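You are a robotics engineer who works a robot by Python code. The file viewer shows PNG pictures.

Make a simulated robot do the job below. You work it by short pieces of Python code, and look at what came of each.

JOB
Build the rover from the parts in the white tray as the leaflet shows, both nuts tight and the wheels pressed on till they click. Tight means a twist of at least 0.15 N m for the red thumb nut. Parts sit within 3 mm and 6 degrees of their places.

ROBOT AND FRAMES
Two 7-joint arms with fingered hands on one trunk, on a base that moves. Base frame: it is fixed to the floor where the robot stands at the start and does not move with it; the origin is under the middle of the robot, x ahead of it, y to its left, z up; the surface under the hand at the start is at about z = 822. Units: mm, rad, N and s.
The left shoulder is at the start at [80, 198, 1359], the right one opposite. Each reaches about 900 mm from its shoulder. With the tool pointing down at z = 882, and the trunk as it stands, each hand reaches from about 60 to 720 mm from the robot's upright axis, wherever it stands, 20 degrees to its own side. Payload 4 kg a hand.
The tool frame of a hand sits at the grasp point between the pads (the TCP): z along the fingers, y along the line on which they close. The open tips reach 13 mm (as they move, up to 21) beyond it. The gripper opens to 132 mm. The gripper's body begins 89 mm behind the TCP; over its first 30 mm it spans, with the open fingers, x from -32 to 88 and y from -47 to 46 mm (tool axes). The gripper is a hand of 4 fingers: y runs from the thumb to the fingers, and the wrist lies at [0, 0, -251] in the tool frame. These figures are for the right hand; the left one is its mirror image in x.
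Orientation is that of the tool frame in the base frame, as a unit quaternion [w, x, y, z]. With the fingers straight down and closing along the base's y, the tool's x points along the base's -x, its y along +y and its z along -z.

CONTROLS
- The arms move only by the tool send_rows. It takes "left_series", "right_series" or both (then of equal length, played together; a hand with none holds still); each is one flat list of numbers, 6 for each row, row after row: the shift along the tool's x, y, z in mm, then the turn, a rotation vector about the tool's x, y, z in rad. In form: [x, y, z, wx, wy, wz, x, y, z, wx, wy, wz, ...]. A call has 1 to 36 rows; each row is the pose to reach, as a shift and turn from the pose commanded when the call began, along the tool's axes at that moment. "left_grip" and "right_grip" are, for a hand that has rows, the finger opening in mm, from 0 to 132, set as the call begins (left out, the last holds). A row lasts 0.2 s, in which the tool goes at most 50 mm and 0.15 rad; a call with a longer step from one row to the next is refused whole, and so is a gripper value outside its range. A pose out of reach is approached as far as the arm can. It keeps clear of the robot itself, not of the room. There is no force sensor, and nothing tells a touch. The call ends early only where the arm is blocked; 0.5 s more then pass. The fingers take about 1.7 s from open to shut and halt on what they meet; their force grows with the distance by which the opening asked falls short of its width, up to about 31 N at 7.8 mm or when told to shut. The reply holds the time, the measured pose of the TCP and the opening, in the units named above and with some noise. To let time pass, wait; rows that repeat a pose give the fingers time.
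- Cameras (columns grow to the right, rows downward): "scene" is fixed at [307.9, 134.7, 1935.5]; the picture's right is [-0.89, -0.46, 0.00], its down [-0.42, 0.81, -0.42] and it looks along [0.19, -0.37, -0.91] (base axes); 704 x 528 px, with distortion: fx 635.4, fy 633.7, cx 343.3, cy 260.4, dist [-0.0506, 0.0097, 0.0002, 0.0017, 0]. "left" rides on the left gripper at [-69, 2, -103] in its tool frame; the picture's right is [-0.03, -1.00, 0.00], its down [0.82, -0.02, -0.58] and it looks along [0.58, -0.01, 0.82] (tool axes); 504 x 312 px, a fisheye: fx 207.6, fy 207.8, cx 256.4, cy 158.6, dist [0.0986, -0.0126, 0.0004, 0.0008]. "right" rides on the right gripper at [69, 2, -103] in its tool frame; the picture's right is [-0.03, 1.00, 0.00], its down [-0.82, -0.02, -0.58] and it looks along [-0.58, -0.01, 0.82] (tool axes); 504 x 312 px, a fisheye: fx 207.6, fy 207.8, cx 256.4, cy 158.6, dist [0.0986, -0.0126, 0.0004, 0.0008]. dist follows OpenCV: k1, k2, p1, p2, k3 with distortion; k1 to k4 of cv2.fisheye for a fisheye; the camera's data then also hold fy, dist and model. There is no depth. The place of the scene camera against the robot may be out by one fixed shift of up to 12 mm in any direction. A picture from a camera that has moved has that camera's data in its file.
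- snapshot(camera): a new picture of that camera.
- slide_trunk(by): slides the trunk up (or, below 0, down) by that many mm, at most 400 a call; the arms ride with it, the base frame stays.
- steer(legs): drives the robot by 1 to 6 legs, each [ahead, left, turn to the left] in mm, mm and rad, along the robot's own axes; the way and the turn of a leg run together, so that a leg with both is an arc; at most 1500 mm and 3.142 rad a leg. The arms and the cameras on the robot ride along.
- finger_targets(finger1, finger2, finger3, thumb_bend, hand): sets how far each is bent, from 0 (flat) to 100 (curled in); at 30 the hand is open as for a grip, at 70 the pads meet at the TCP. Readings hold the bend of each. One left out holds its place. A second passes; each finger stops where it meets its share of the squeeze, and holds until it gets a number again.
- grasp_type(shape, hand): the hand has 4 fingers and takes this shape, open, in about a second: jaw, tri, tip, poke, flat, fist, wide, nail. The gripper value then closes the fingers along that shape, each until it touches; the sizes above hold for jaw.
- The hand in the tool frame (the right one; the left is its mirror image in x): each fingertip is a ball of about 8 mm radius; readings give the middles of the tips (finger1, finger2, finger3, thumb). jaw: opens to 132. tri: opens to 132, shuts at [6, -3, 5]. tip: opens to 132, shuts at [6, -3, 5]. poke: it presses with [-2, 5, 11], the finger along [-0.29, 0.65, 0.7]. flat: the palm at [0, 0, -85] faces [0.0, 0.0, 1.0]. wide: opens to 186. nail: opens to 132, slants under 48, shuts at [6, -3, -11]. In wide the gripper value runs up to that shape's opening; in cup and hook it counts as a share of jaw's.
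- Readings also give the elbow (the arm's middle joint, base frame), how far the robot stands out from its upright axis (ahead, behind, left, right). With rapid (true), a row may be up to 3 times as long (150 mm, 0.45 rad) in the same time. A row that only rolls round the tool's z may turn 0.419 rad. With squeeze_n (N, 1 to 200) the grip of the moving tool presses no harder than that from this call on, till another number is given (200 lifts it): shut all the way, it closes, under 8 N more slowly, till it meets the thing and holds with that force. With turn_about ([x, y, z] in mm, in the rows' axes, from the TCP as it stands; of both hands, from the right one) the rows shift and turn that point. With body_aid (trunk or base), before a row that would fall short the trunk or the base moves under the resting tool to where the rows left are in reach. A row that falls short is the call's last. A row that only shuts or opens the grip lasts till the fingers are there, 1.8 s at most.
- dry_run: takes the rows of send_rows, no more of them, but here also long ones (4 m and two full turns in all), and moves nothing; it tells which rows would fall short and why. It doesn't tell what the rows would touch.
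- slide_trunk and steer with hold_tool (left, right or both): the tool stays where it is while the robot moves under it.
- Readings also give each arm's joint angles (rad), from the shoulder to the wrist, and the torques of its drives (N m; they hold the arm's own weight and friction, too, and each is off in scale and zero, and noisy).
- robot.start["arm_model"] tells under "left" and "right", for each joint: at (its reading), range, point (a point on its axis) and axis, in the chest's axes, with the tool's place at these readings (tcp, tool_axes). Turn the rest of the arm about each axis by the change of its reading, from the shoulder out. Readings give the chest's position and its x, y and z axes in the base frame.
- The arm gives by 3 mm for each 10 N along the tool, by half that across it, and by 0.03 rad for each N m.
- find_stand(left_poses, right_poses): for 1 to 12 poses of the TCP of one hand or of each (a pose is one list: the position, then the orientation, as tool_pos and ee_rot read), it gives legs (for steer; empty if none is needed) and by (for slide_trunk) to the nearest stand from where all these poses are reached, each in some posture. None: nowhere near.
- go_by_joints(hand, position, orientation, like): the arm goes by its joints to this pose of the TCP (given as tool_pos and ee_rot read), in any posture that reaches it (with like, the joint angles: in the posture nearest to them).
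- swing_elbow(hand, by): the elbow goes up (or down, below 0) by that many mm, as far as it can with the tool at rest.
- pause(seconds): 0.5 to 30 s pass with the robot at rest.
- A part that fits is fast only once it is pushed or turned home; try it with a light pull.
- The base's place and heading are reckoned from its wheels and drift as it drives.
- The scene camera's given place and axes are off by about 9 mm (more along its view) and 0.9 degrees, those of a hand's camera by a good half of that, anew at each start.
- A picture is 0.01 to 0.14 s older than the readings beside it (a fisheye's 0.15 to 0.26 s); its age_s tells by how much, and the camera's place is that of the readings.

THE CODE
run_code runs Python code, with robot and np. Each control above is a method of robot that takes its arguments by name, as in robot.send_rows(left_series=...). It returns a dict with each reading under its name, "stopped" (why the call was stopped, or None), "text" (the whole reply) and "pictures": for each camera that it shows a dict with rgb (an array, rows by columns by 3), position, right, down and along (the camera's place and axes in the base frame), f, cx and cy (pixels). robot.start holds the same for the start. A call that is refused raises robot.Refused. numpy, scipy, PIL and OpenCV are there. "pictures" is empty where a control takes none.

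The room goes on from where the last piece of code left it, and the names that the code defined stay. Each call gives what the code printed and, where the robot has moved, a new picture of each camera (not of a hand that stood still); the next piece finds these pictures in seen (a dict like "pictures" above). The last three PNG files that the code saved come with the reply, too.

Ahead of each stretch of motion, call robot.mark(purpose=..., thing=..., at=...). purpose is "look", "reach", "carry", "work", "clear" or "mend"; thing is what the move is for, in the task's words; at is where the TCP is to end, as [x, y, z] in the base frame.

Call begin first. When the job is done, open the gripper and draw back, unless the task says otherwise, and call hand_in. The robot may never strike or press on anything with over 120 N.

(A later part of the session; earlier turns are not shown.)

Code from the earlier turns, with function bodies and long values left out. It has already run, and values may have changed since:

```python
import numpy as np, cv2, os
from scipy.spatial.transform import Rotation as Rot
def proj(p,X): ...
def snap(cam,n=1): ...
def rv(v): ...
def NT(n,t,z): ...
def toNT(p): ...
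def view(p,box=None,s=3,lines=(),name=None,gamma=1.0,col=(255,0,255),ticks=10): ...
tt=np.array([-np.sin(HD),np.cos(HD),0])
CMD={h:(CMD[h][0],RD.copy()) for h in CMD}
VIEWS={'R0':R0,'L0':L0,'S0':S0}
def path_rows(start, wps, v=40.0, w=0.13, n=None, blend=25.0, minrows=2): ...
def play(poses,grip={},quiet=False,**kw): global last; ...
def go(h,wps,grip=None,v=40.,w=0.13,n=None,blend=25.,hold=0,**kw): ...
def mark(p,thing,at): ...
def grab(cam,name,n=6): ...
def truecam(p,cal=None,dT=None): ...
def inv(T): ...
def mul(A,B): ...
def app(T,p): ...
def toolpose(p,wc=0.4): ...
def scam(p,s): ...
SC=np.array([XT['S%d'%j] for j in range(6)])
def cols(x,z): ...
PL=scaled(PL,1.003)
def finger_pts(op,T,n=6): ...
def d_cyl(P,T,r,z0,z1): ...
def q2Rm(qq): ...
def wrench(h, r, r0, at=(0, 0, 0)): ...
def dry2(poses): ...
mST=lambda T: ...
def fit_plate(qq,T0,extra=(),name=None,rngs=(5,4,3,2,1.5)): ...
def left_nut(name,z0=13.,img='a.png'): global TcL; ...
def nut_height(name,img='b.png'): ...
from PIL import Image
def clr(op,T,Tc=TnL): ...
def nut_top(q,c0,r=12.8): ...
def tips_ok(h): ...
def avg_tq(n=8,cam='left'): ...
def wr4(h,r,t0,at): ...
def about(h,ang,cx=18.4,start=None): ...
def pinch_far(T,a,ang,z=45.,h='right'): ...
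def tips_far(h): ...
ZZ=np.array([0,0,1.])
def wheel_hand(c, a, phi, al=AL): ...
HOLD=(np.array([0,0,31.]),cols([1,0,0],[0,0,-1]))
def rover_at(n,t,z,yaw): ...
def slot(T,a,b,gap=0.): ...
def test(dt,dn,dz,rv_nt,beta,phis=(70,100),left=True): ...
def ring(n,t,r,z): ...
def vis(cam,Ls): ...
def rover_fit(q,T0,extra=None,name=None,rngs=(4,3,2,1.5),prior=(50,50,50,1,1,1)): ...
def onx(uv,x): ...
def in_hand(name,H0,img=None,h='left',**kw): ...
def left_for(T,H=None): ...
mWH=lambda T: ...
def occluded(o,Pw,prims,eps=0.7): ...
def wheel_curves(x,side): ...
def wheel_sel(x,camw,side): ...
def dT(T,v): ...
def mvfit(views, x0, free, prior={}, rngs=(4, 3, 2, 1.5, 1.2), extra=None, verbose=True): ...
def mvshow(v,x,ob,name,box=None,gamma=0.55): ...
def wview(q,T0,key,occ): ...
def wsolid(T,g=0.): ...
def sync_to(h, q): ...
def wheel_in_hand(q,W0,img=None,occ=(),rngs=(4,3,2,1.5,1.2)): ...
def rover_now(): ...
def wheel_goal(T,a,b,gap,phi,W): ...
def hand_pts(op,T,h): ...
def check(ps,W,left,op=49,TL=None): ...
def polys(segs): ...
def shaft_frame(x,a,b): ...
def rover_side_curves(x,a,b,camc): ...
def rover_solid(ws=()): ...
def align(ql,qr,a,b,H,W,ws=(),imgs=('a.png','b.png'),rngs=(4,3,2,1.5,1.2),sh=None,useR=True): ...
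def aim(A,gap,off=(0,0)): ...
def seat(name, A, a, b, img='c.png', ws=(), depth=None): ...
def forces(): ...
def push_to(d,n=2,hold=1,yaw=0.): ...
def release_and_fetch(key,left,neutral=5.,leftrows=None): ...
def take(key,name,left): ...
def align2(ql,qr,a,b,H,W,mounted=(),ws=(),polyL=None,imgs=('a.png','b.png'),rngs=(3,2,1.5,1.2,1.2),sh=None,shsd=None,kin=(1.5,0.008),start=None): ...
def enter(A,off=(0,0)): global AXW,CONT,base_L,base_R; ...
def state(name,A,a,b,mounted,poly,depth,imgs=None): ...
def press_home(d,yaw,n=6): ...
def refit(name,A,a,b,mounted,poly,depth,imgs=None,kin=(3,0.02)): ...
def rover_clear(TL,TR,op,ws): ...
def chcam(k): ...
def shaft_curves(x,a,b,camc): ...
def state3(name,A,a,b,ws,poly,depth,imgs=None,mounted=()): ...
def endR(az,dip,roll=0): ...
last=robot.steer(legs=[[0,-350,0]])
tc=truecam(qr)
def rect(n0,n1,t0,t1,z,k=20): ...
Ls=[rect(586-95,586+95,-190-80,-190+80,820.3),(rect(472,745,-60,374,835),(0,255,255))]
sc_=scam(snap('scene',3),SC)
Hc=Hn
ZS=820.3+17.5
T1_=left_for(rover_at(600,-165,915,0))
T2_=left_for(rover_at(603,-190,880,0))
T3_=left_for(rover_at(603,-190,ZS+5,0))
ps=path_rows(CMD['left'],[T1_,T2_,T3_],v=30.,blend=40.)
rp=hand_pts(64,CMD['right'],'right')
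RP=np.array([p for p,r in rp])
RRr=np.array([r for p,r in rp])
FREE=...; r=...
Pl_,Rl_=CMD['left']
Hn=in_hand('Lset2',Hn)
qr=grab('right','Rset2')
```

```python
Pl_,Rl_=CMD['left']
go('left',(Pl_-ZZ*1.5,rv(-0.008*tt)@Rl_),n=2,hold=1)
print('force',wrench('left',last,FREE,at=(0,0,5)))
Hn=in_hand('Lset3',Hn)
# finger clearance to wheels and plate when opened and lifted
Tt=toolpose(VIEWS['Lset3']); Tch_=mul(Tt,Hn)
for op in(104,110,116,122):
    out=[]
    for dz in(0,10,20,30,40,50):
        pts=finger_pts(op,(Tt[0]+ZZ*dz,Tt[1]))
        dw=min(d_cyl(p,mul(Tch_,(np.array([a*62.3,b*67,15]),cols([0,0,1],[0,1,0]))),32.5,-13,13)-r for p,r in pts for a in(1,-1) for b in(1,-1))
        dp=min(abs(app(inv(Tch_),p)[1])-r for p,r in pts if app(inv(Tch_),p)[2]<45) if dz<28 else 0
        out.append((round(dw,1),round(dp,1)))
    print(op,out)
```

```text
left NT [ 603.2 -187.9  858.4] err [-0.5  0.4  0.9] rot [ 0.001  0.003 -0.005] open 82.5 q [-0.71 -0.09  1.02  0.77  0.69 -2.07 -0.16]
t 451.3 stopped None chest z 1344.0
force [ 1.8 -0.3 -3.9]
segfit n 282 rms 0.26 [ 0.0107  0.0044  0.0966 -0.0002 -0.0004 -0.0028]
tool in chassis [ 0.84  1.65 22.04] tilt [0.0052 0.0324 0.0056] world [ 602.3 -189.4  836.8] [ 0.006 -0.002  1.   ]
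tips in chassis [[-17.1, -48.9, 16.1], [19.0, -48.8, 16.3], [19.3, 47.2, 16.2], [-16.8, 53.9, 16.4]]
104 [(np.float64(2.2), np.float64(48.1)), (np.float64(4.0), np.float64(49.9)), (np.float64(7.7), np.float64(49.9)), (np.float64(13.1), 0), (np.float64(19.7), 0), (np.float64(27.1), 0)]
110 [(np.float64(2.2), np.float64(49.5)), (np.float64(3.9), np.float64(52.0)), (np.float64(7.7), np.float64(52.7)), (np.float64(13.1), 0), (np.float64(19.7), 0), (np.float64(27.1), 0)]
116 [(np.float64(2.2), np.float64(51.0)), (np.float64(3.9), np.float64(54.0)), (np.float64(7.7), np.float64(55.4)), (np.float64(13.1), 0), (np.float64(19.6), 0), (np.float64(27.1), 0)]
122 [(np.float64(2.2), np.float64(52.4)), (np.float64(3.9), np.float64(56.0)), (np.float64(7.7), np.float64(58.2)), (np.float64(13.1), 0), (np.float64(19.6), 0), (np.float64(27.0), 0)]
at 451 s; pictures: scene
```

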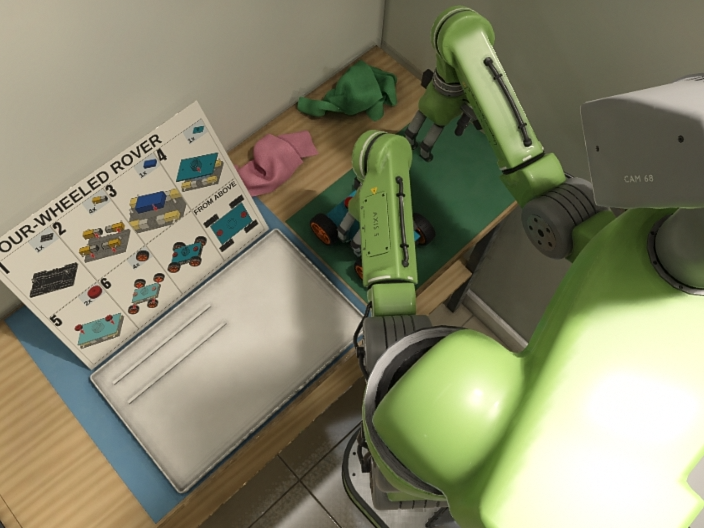

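```python
print(PL)
Pl_,Rl_=CMD['left']
mark('clear','rover',Pl_+ZZ*130)
go('left',(Pl_,Rl_),grip=114,n=3,hold=1)
print('force',wrench('left',last,FREE,at=(0,0,5)))
Hn=in_hand('Lset4',Hn,img='a.png')
```

```text
{'pL': np.float64(77.85768047387269), 'pW': np.float64(50.09858304551144), 'pT': np.float64(3.97493105164136), 'hr': np.float64(3.3598657644348524), 'kr': np.float64(19.800420152106796), 'ki': np.float64(14.64675182824407), 'kh': np.float64(26.77627297081891)}
left NT [ 603.4 -188.7  857.8] err [-0.4 -0.4  0.3] rot [ 0.001  0.003 -0.005] open 114.2 q [-0.71 -0.09  1.02  0.77  0.68 -2.07 -0.16]
t 453.5 stopped None chest z 1344.0
force [ 0.2 -0.5 -7. ]
segfit n 295 rms 0.23 [-0.1986  0.2405  1.4223 -0.0007 -0.0006 -0.0004]
tool in chassis [ 1.04  1.4  20.61] tilt [0.0046 0.032  0.005 ] world [ 602.2 -189.1  837. ] [ 0.005 -0.001  1.   ]
tips in chassis [[-16.8, -63.3, 15.7], [18.7, -63.3, 16.7], [19.5, 65.9, 16.0], [-16.3, 66.6, 13.6]]
at 454 s; pictures: scene, left, a.png
```

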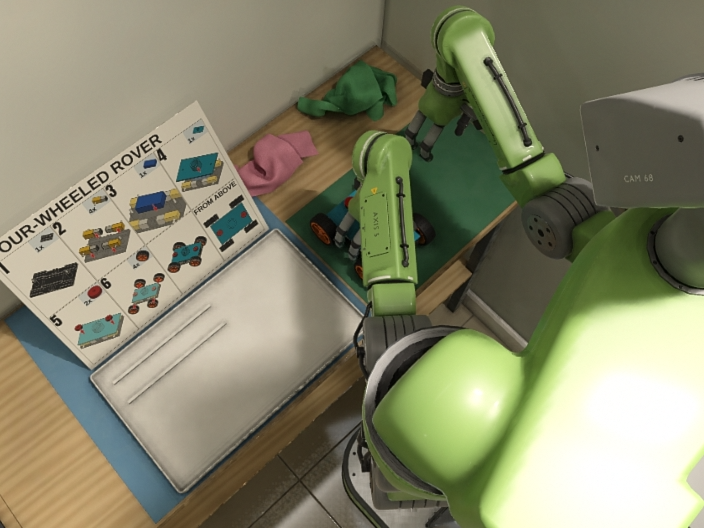

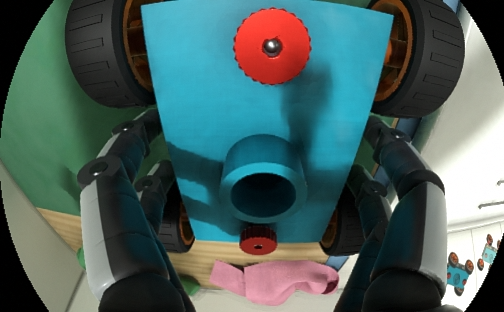

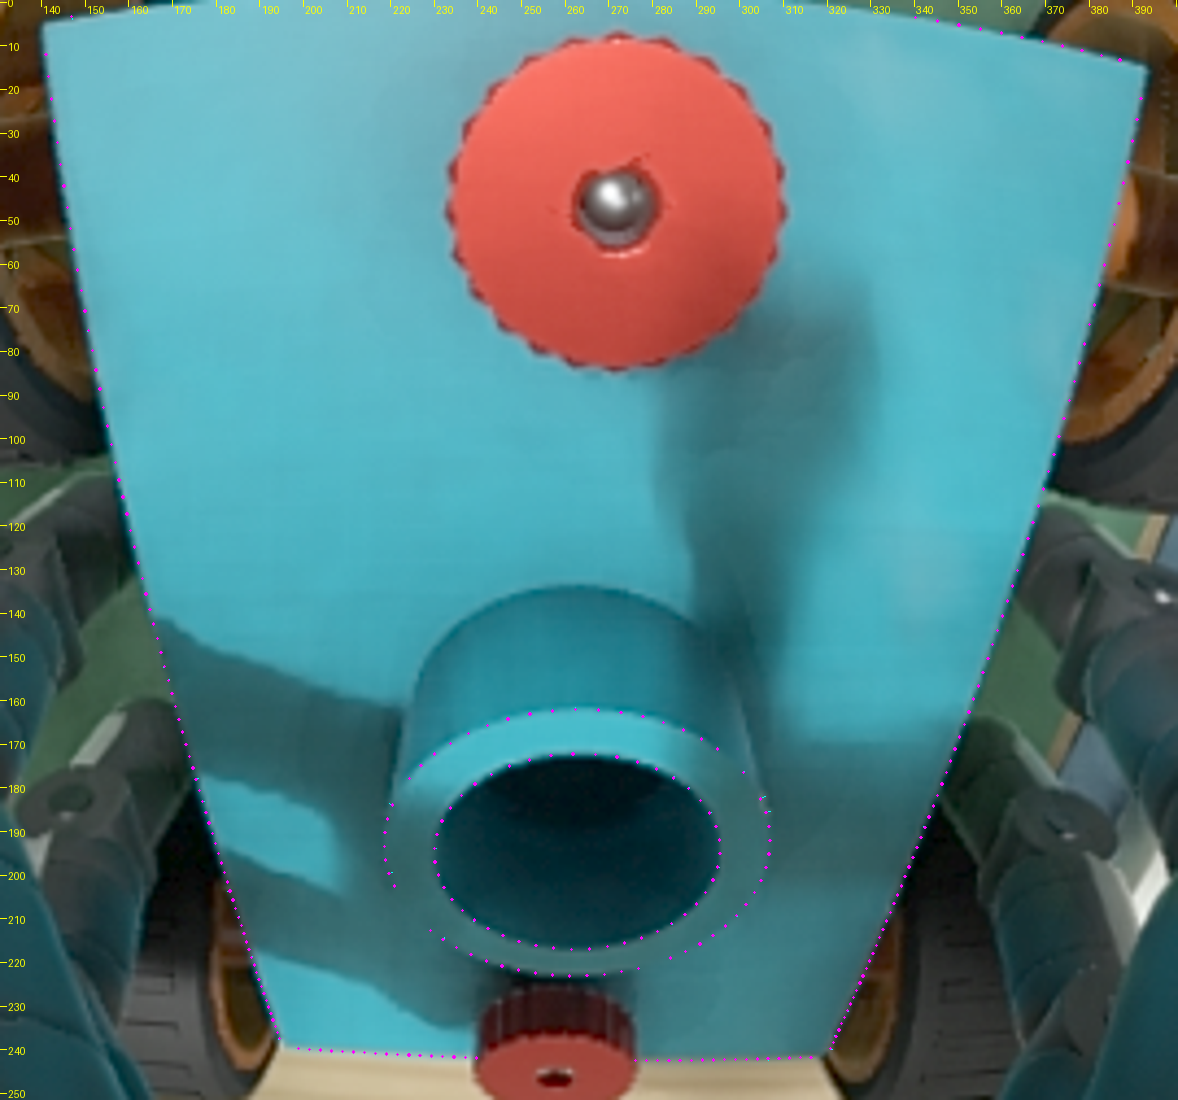

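```python
Pl_,Rl_=CMD['left']; TROV=mul(toolpose(VIEWS['Lset4']),Hn)
wps=[(Pl_+ZZ*85,Rl_),(NT(590,20,990),Rl_)]
ps=path_rows(CMD['left'],wps,v=30.,blend=30.)
print([toNT(p).round().tolist() for p,_ in ps])
r=dry2({'left':ps})
if r['text'].startswith('every row'):
    mark('clear','rover',wps[-1][0])
    r=play({'left':ps})
    sc_=scam(snap('scene',6),SC); view(sc_,box=(280,150,470,320),s=6,name='a.png',ticks=20,gamma=0.7)
    qr=grab('right','Rend'); view(qr,box=(280,0,504,170),s=5,name='b.png',ticks=20,gamma=0.7)
    ql=grab('left','Lend'); view(ql,box=(0,0,224,200),s=5,name='c.png',ticks=20,gamma=0.7)
```

```text
[[604.0, -188.0, 865.0], [604.0, -188.0, 887.0], [604.0, -188.0, 917.0], [603.0, -178.0, 939.0], [602.0, -154.0, 950.0], [600.0, -125.0, 957.0], [598.0, -96.0, 963.0], [596.0, -67.0, 970.0], [594.0, -38.0, 977.0], [592.0, -9.0, 983.0], [590.0, 13.0, 988.0], [590.0, 20.0, 990.0]]
every row is in reach
left NT [589.2  20.6 989.8] err [-0.8  0.6 -0.2] rot [-0.001  0.003 -0.005] open 114.2 q [-0.25 -0.71  1.62  1.11  1.1  -2.65 -0.22]
t 456.4 stopped None chest z 1342.0
at 456 s; pictures: scene, left, a.png, b.png, c.png
```

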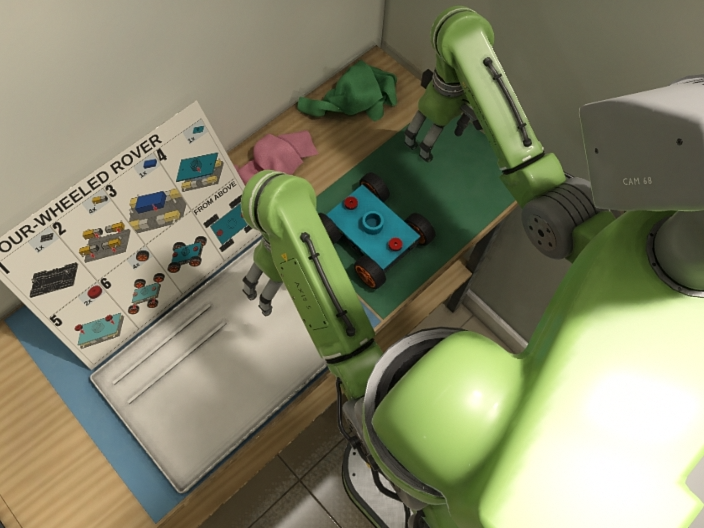

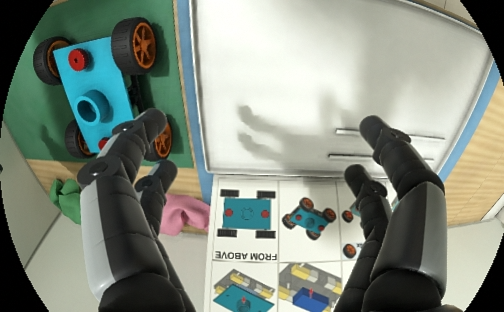

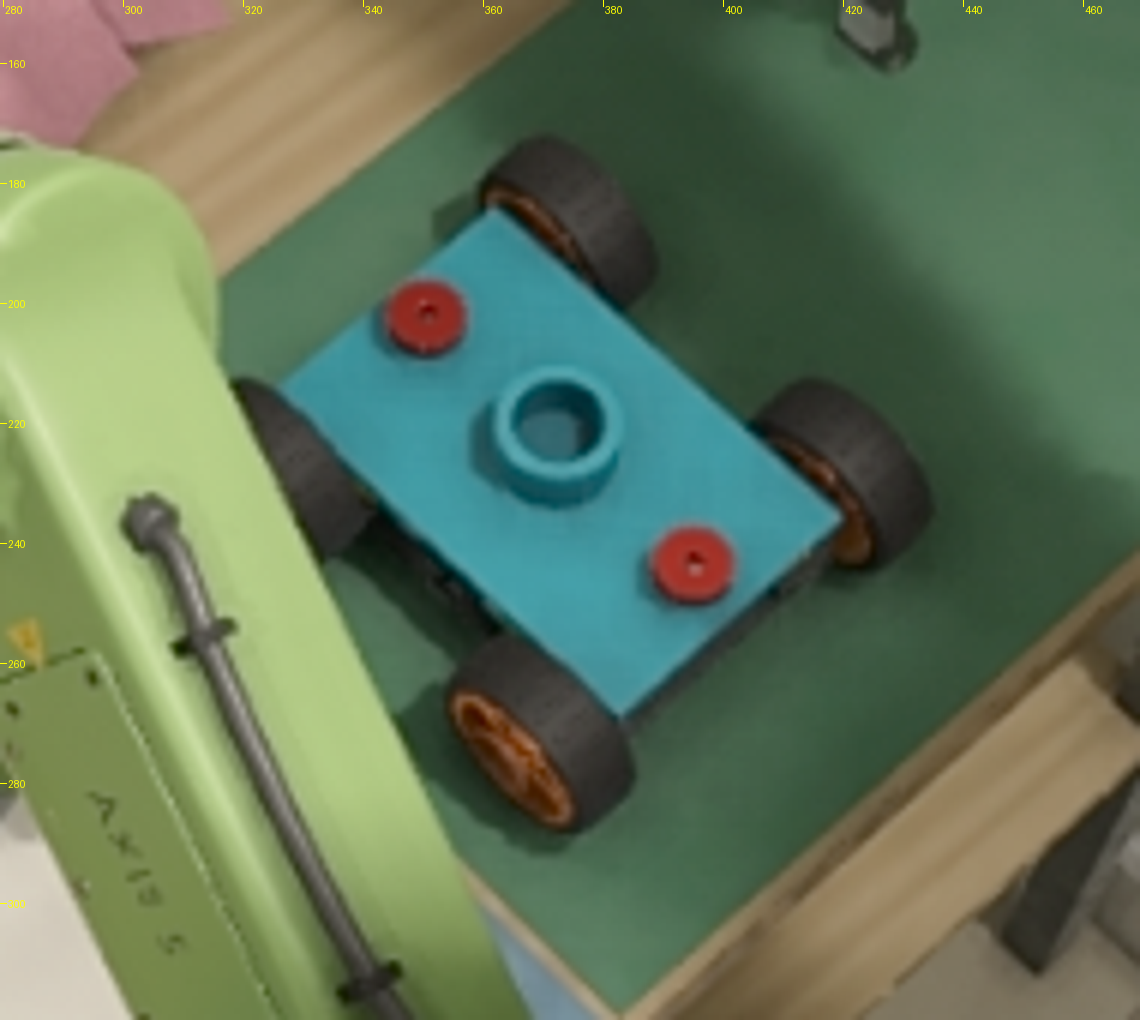

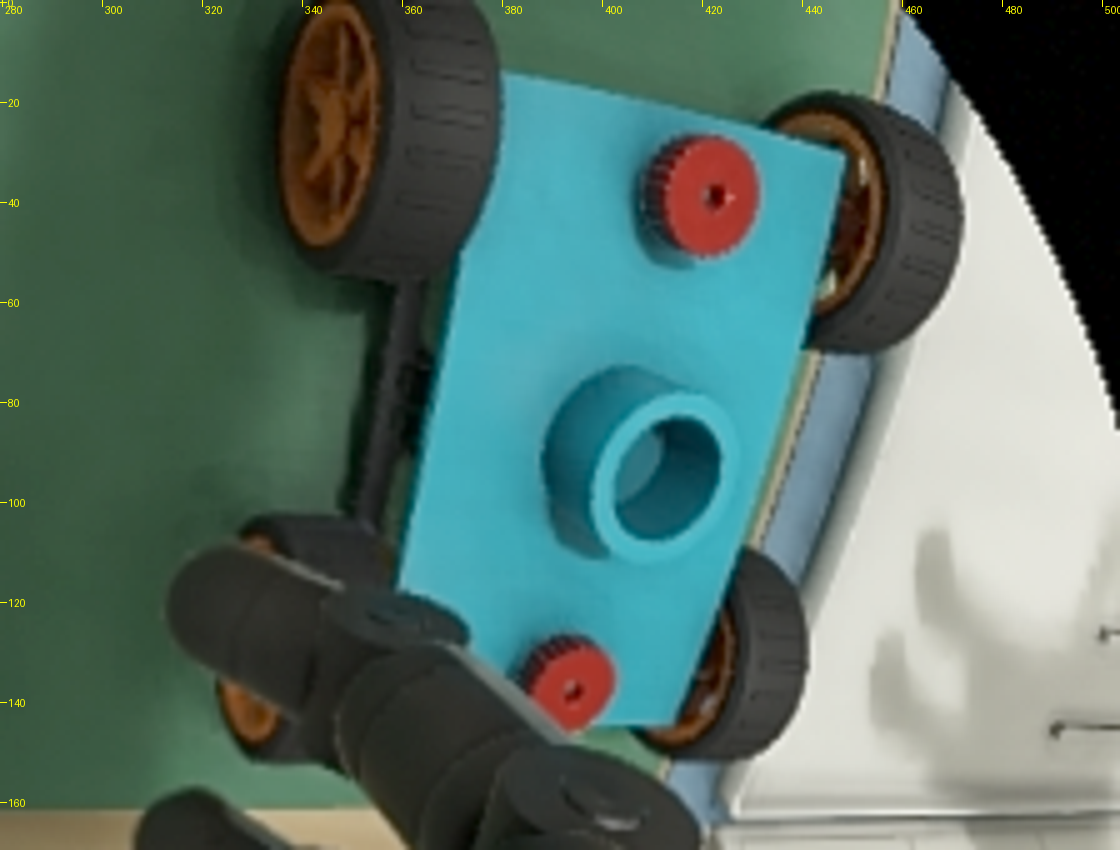

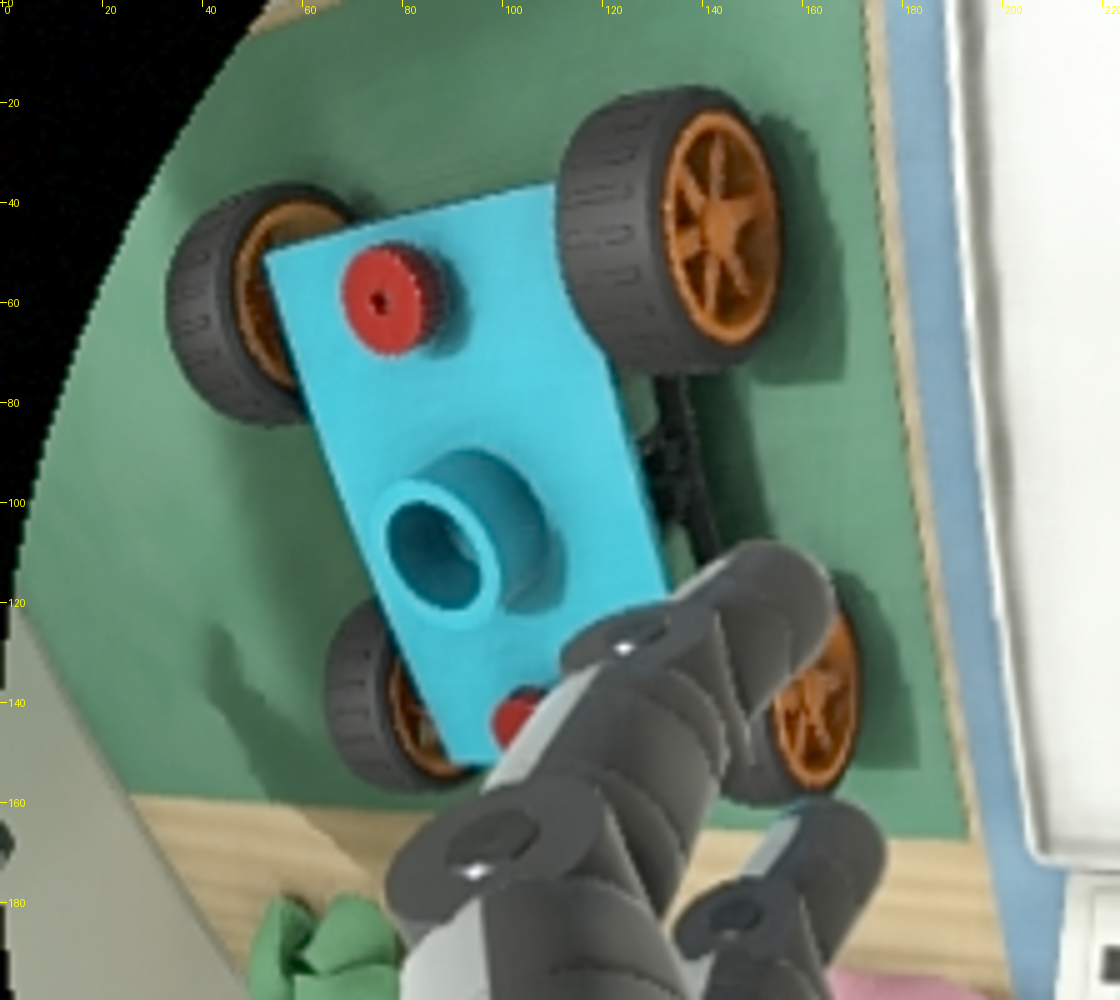

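```python
def circ(T,c,r,ax,k=60):
    a=np.linspace(0,2*np.pi,k); e=[np.array(x,float) for x in {'v':([1,0,0],[0,0,1]),'z':([1,0,0],[0,1,0])}[ax]]
    return np.array([app(T,np.array(c,float)+r*(np.cos(t)*e[0]+np.sin(t)*e[1])) for t in a])
ims=[]
for nm,box in(('Rend',(310,0,490,170)),('Lend',(15,0,195,170))):
    q=VIEWS[nm]; Tf=rover_fit(q,TROV); print(nm,toNT(Tf[0]).round(1),toNT(Tf[1][:,2]).round(3))
    tc=truecam(q); sg=np.sign(app(inv(Tf),np.array(tc['position']))[1]); Ls=[]
    for a in(1,-1):
        Ls.append(circ(Tf,(a*62.3,sg*80,15),24.5,'v')); Ls.append(circ(Tf,(a*62.3,-sg*54,15),24.5,'v'))
    ims.append(view(tc,box=box,s=4.5,lines=Ls,ticks=0,gamma=0.7))
I=Image.new('RGB',(sum(i.width for i in ims),ims[0].height)); I.paste(ims[0],(0,0)); I.paste(ims[1],(ims[0].width,0)); I.save('a.png')
s0=robot.start['pictures']['scene']['rgb']; s1=snap('scene',3)['rgb']
Image.fromarray(np.concatenate([s0,s1],1)).save('b.png')
print(last['left_opening'],last['right_opening'])
```

```text
segfit n 281 rms 0.44 [ 0.3277 -0.1562  0.4705 -0.0034  0.0023 -0.0057]
Rend [ 602.5 -189.2  837.5] [-0.001 -0.004  1.   ]
segfit n 271 rms 0.51 [-1.2973 -0.7218 -2.5419  0.0038  0.0055  0.0011]
Lend [ 600.9 -189.8  834.5] [ 0.006 -0.007  1.   ]
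114.2 64.3
at 456 s; pictures: a.png, b.png
```

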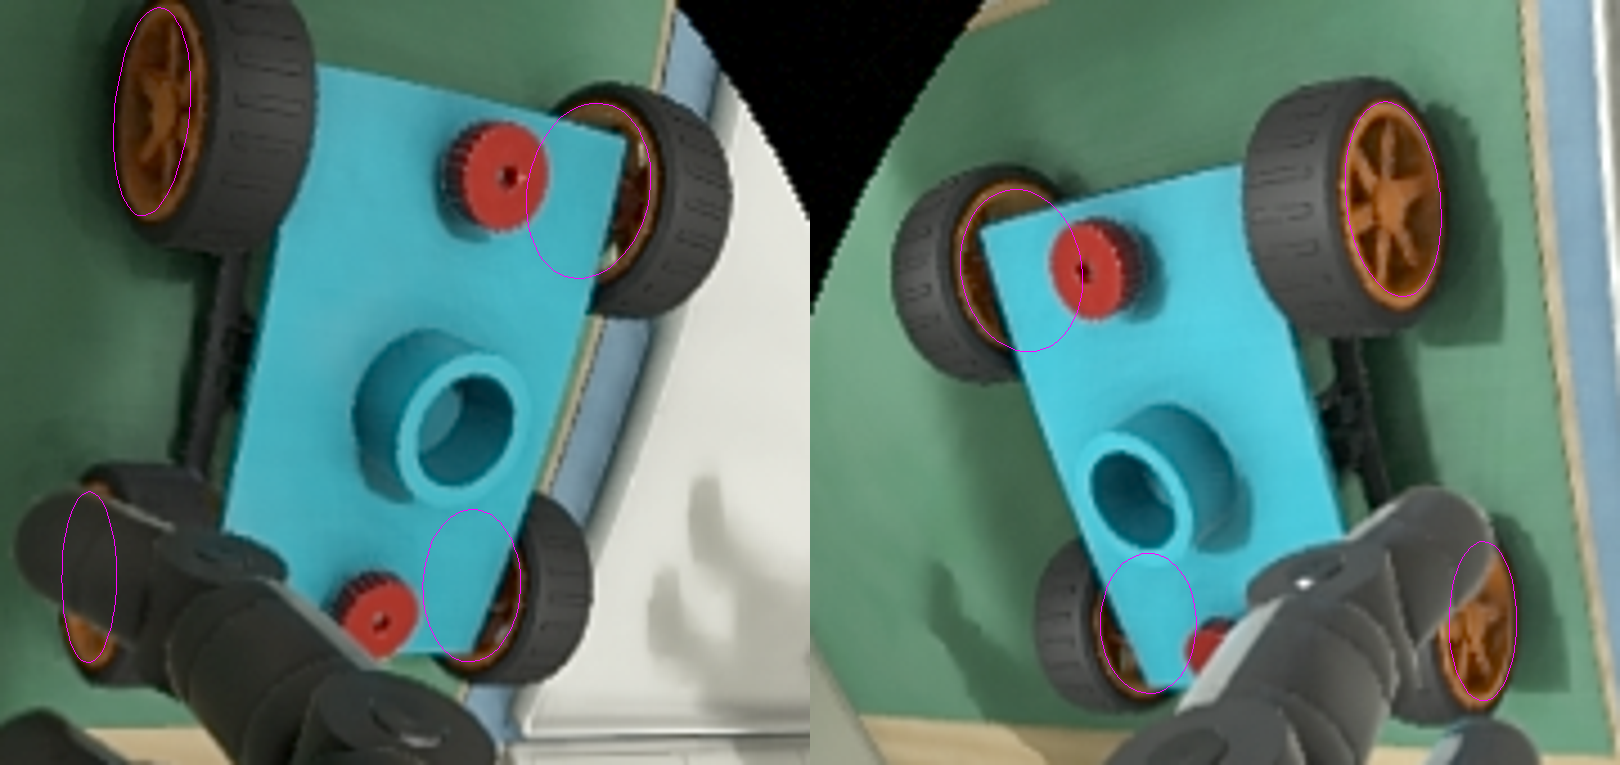

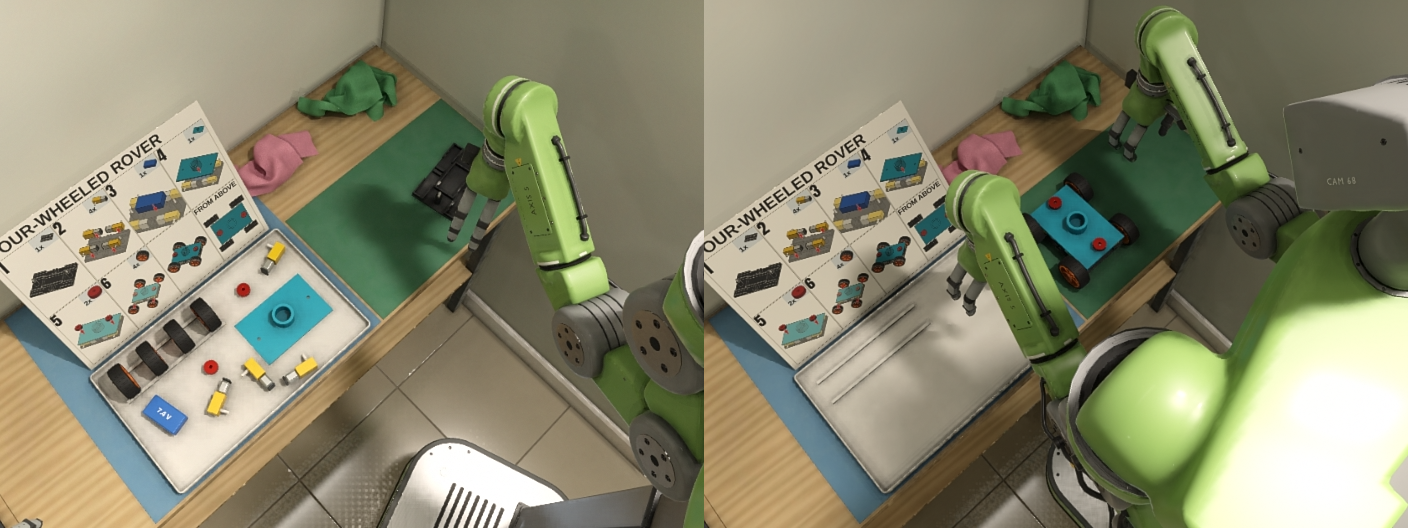

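```python
p0=dict(robot.start['pictures']['scene']); st_=robot.start
Tl0=(np.array(st_['left_tool_pos']),q2Rm(st_['left_ee_rot']))
pts=[app(Tl0,np.array(t_)) for t_ in st_['left_fingertips']]+[app(Tl0,np.array([-69,2,-103.]))]
pc=scam(p0,SC); print(proj(pc,np.array(pts)).round())
view(pc,box=(0,460,100,528),s=8,lines=[p[None] for p in pts],name='a.png',ticks=20)
```

```text
[[-33. 633.]
 [-11. 647.]
 [ 57. 539.]
 [ 35. 526.]
 [-77. 562.]]
at 456 s; pictures: a.png
```

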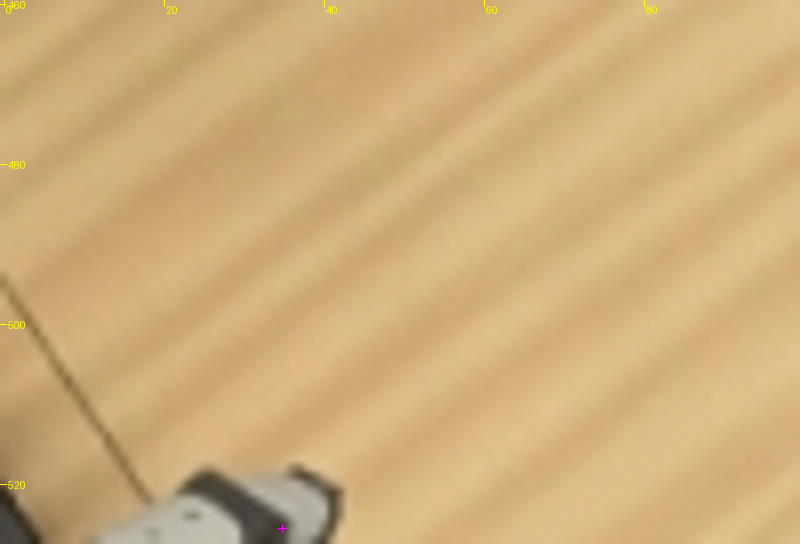

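Request:
hand_in()

```text
Handed in.
```

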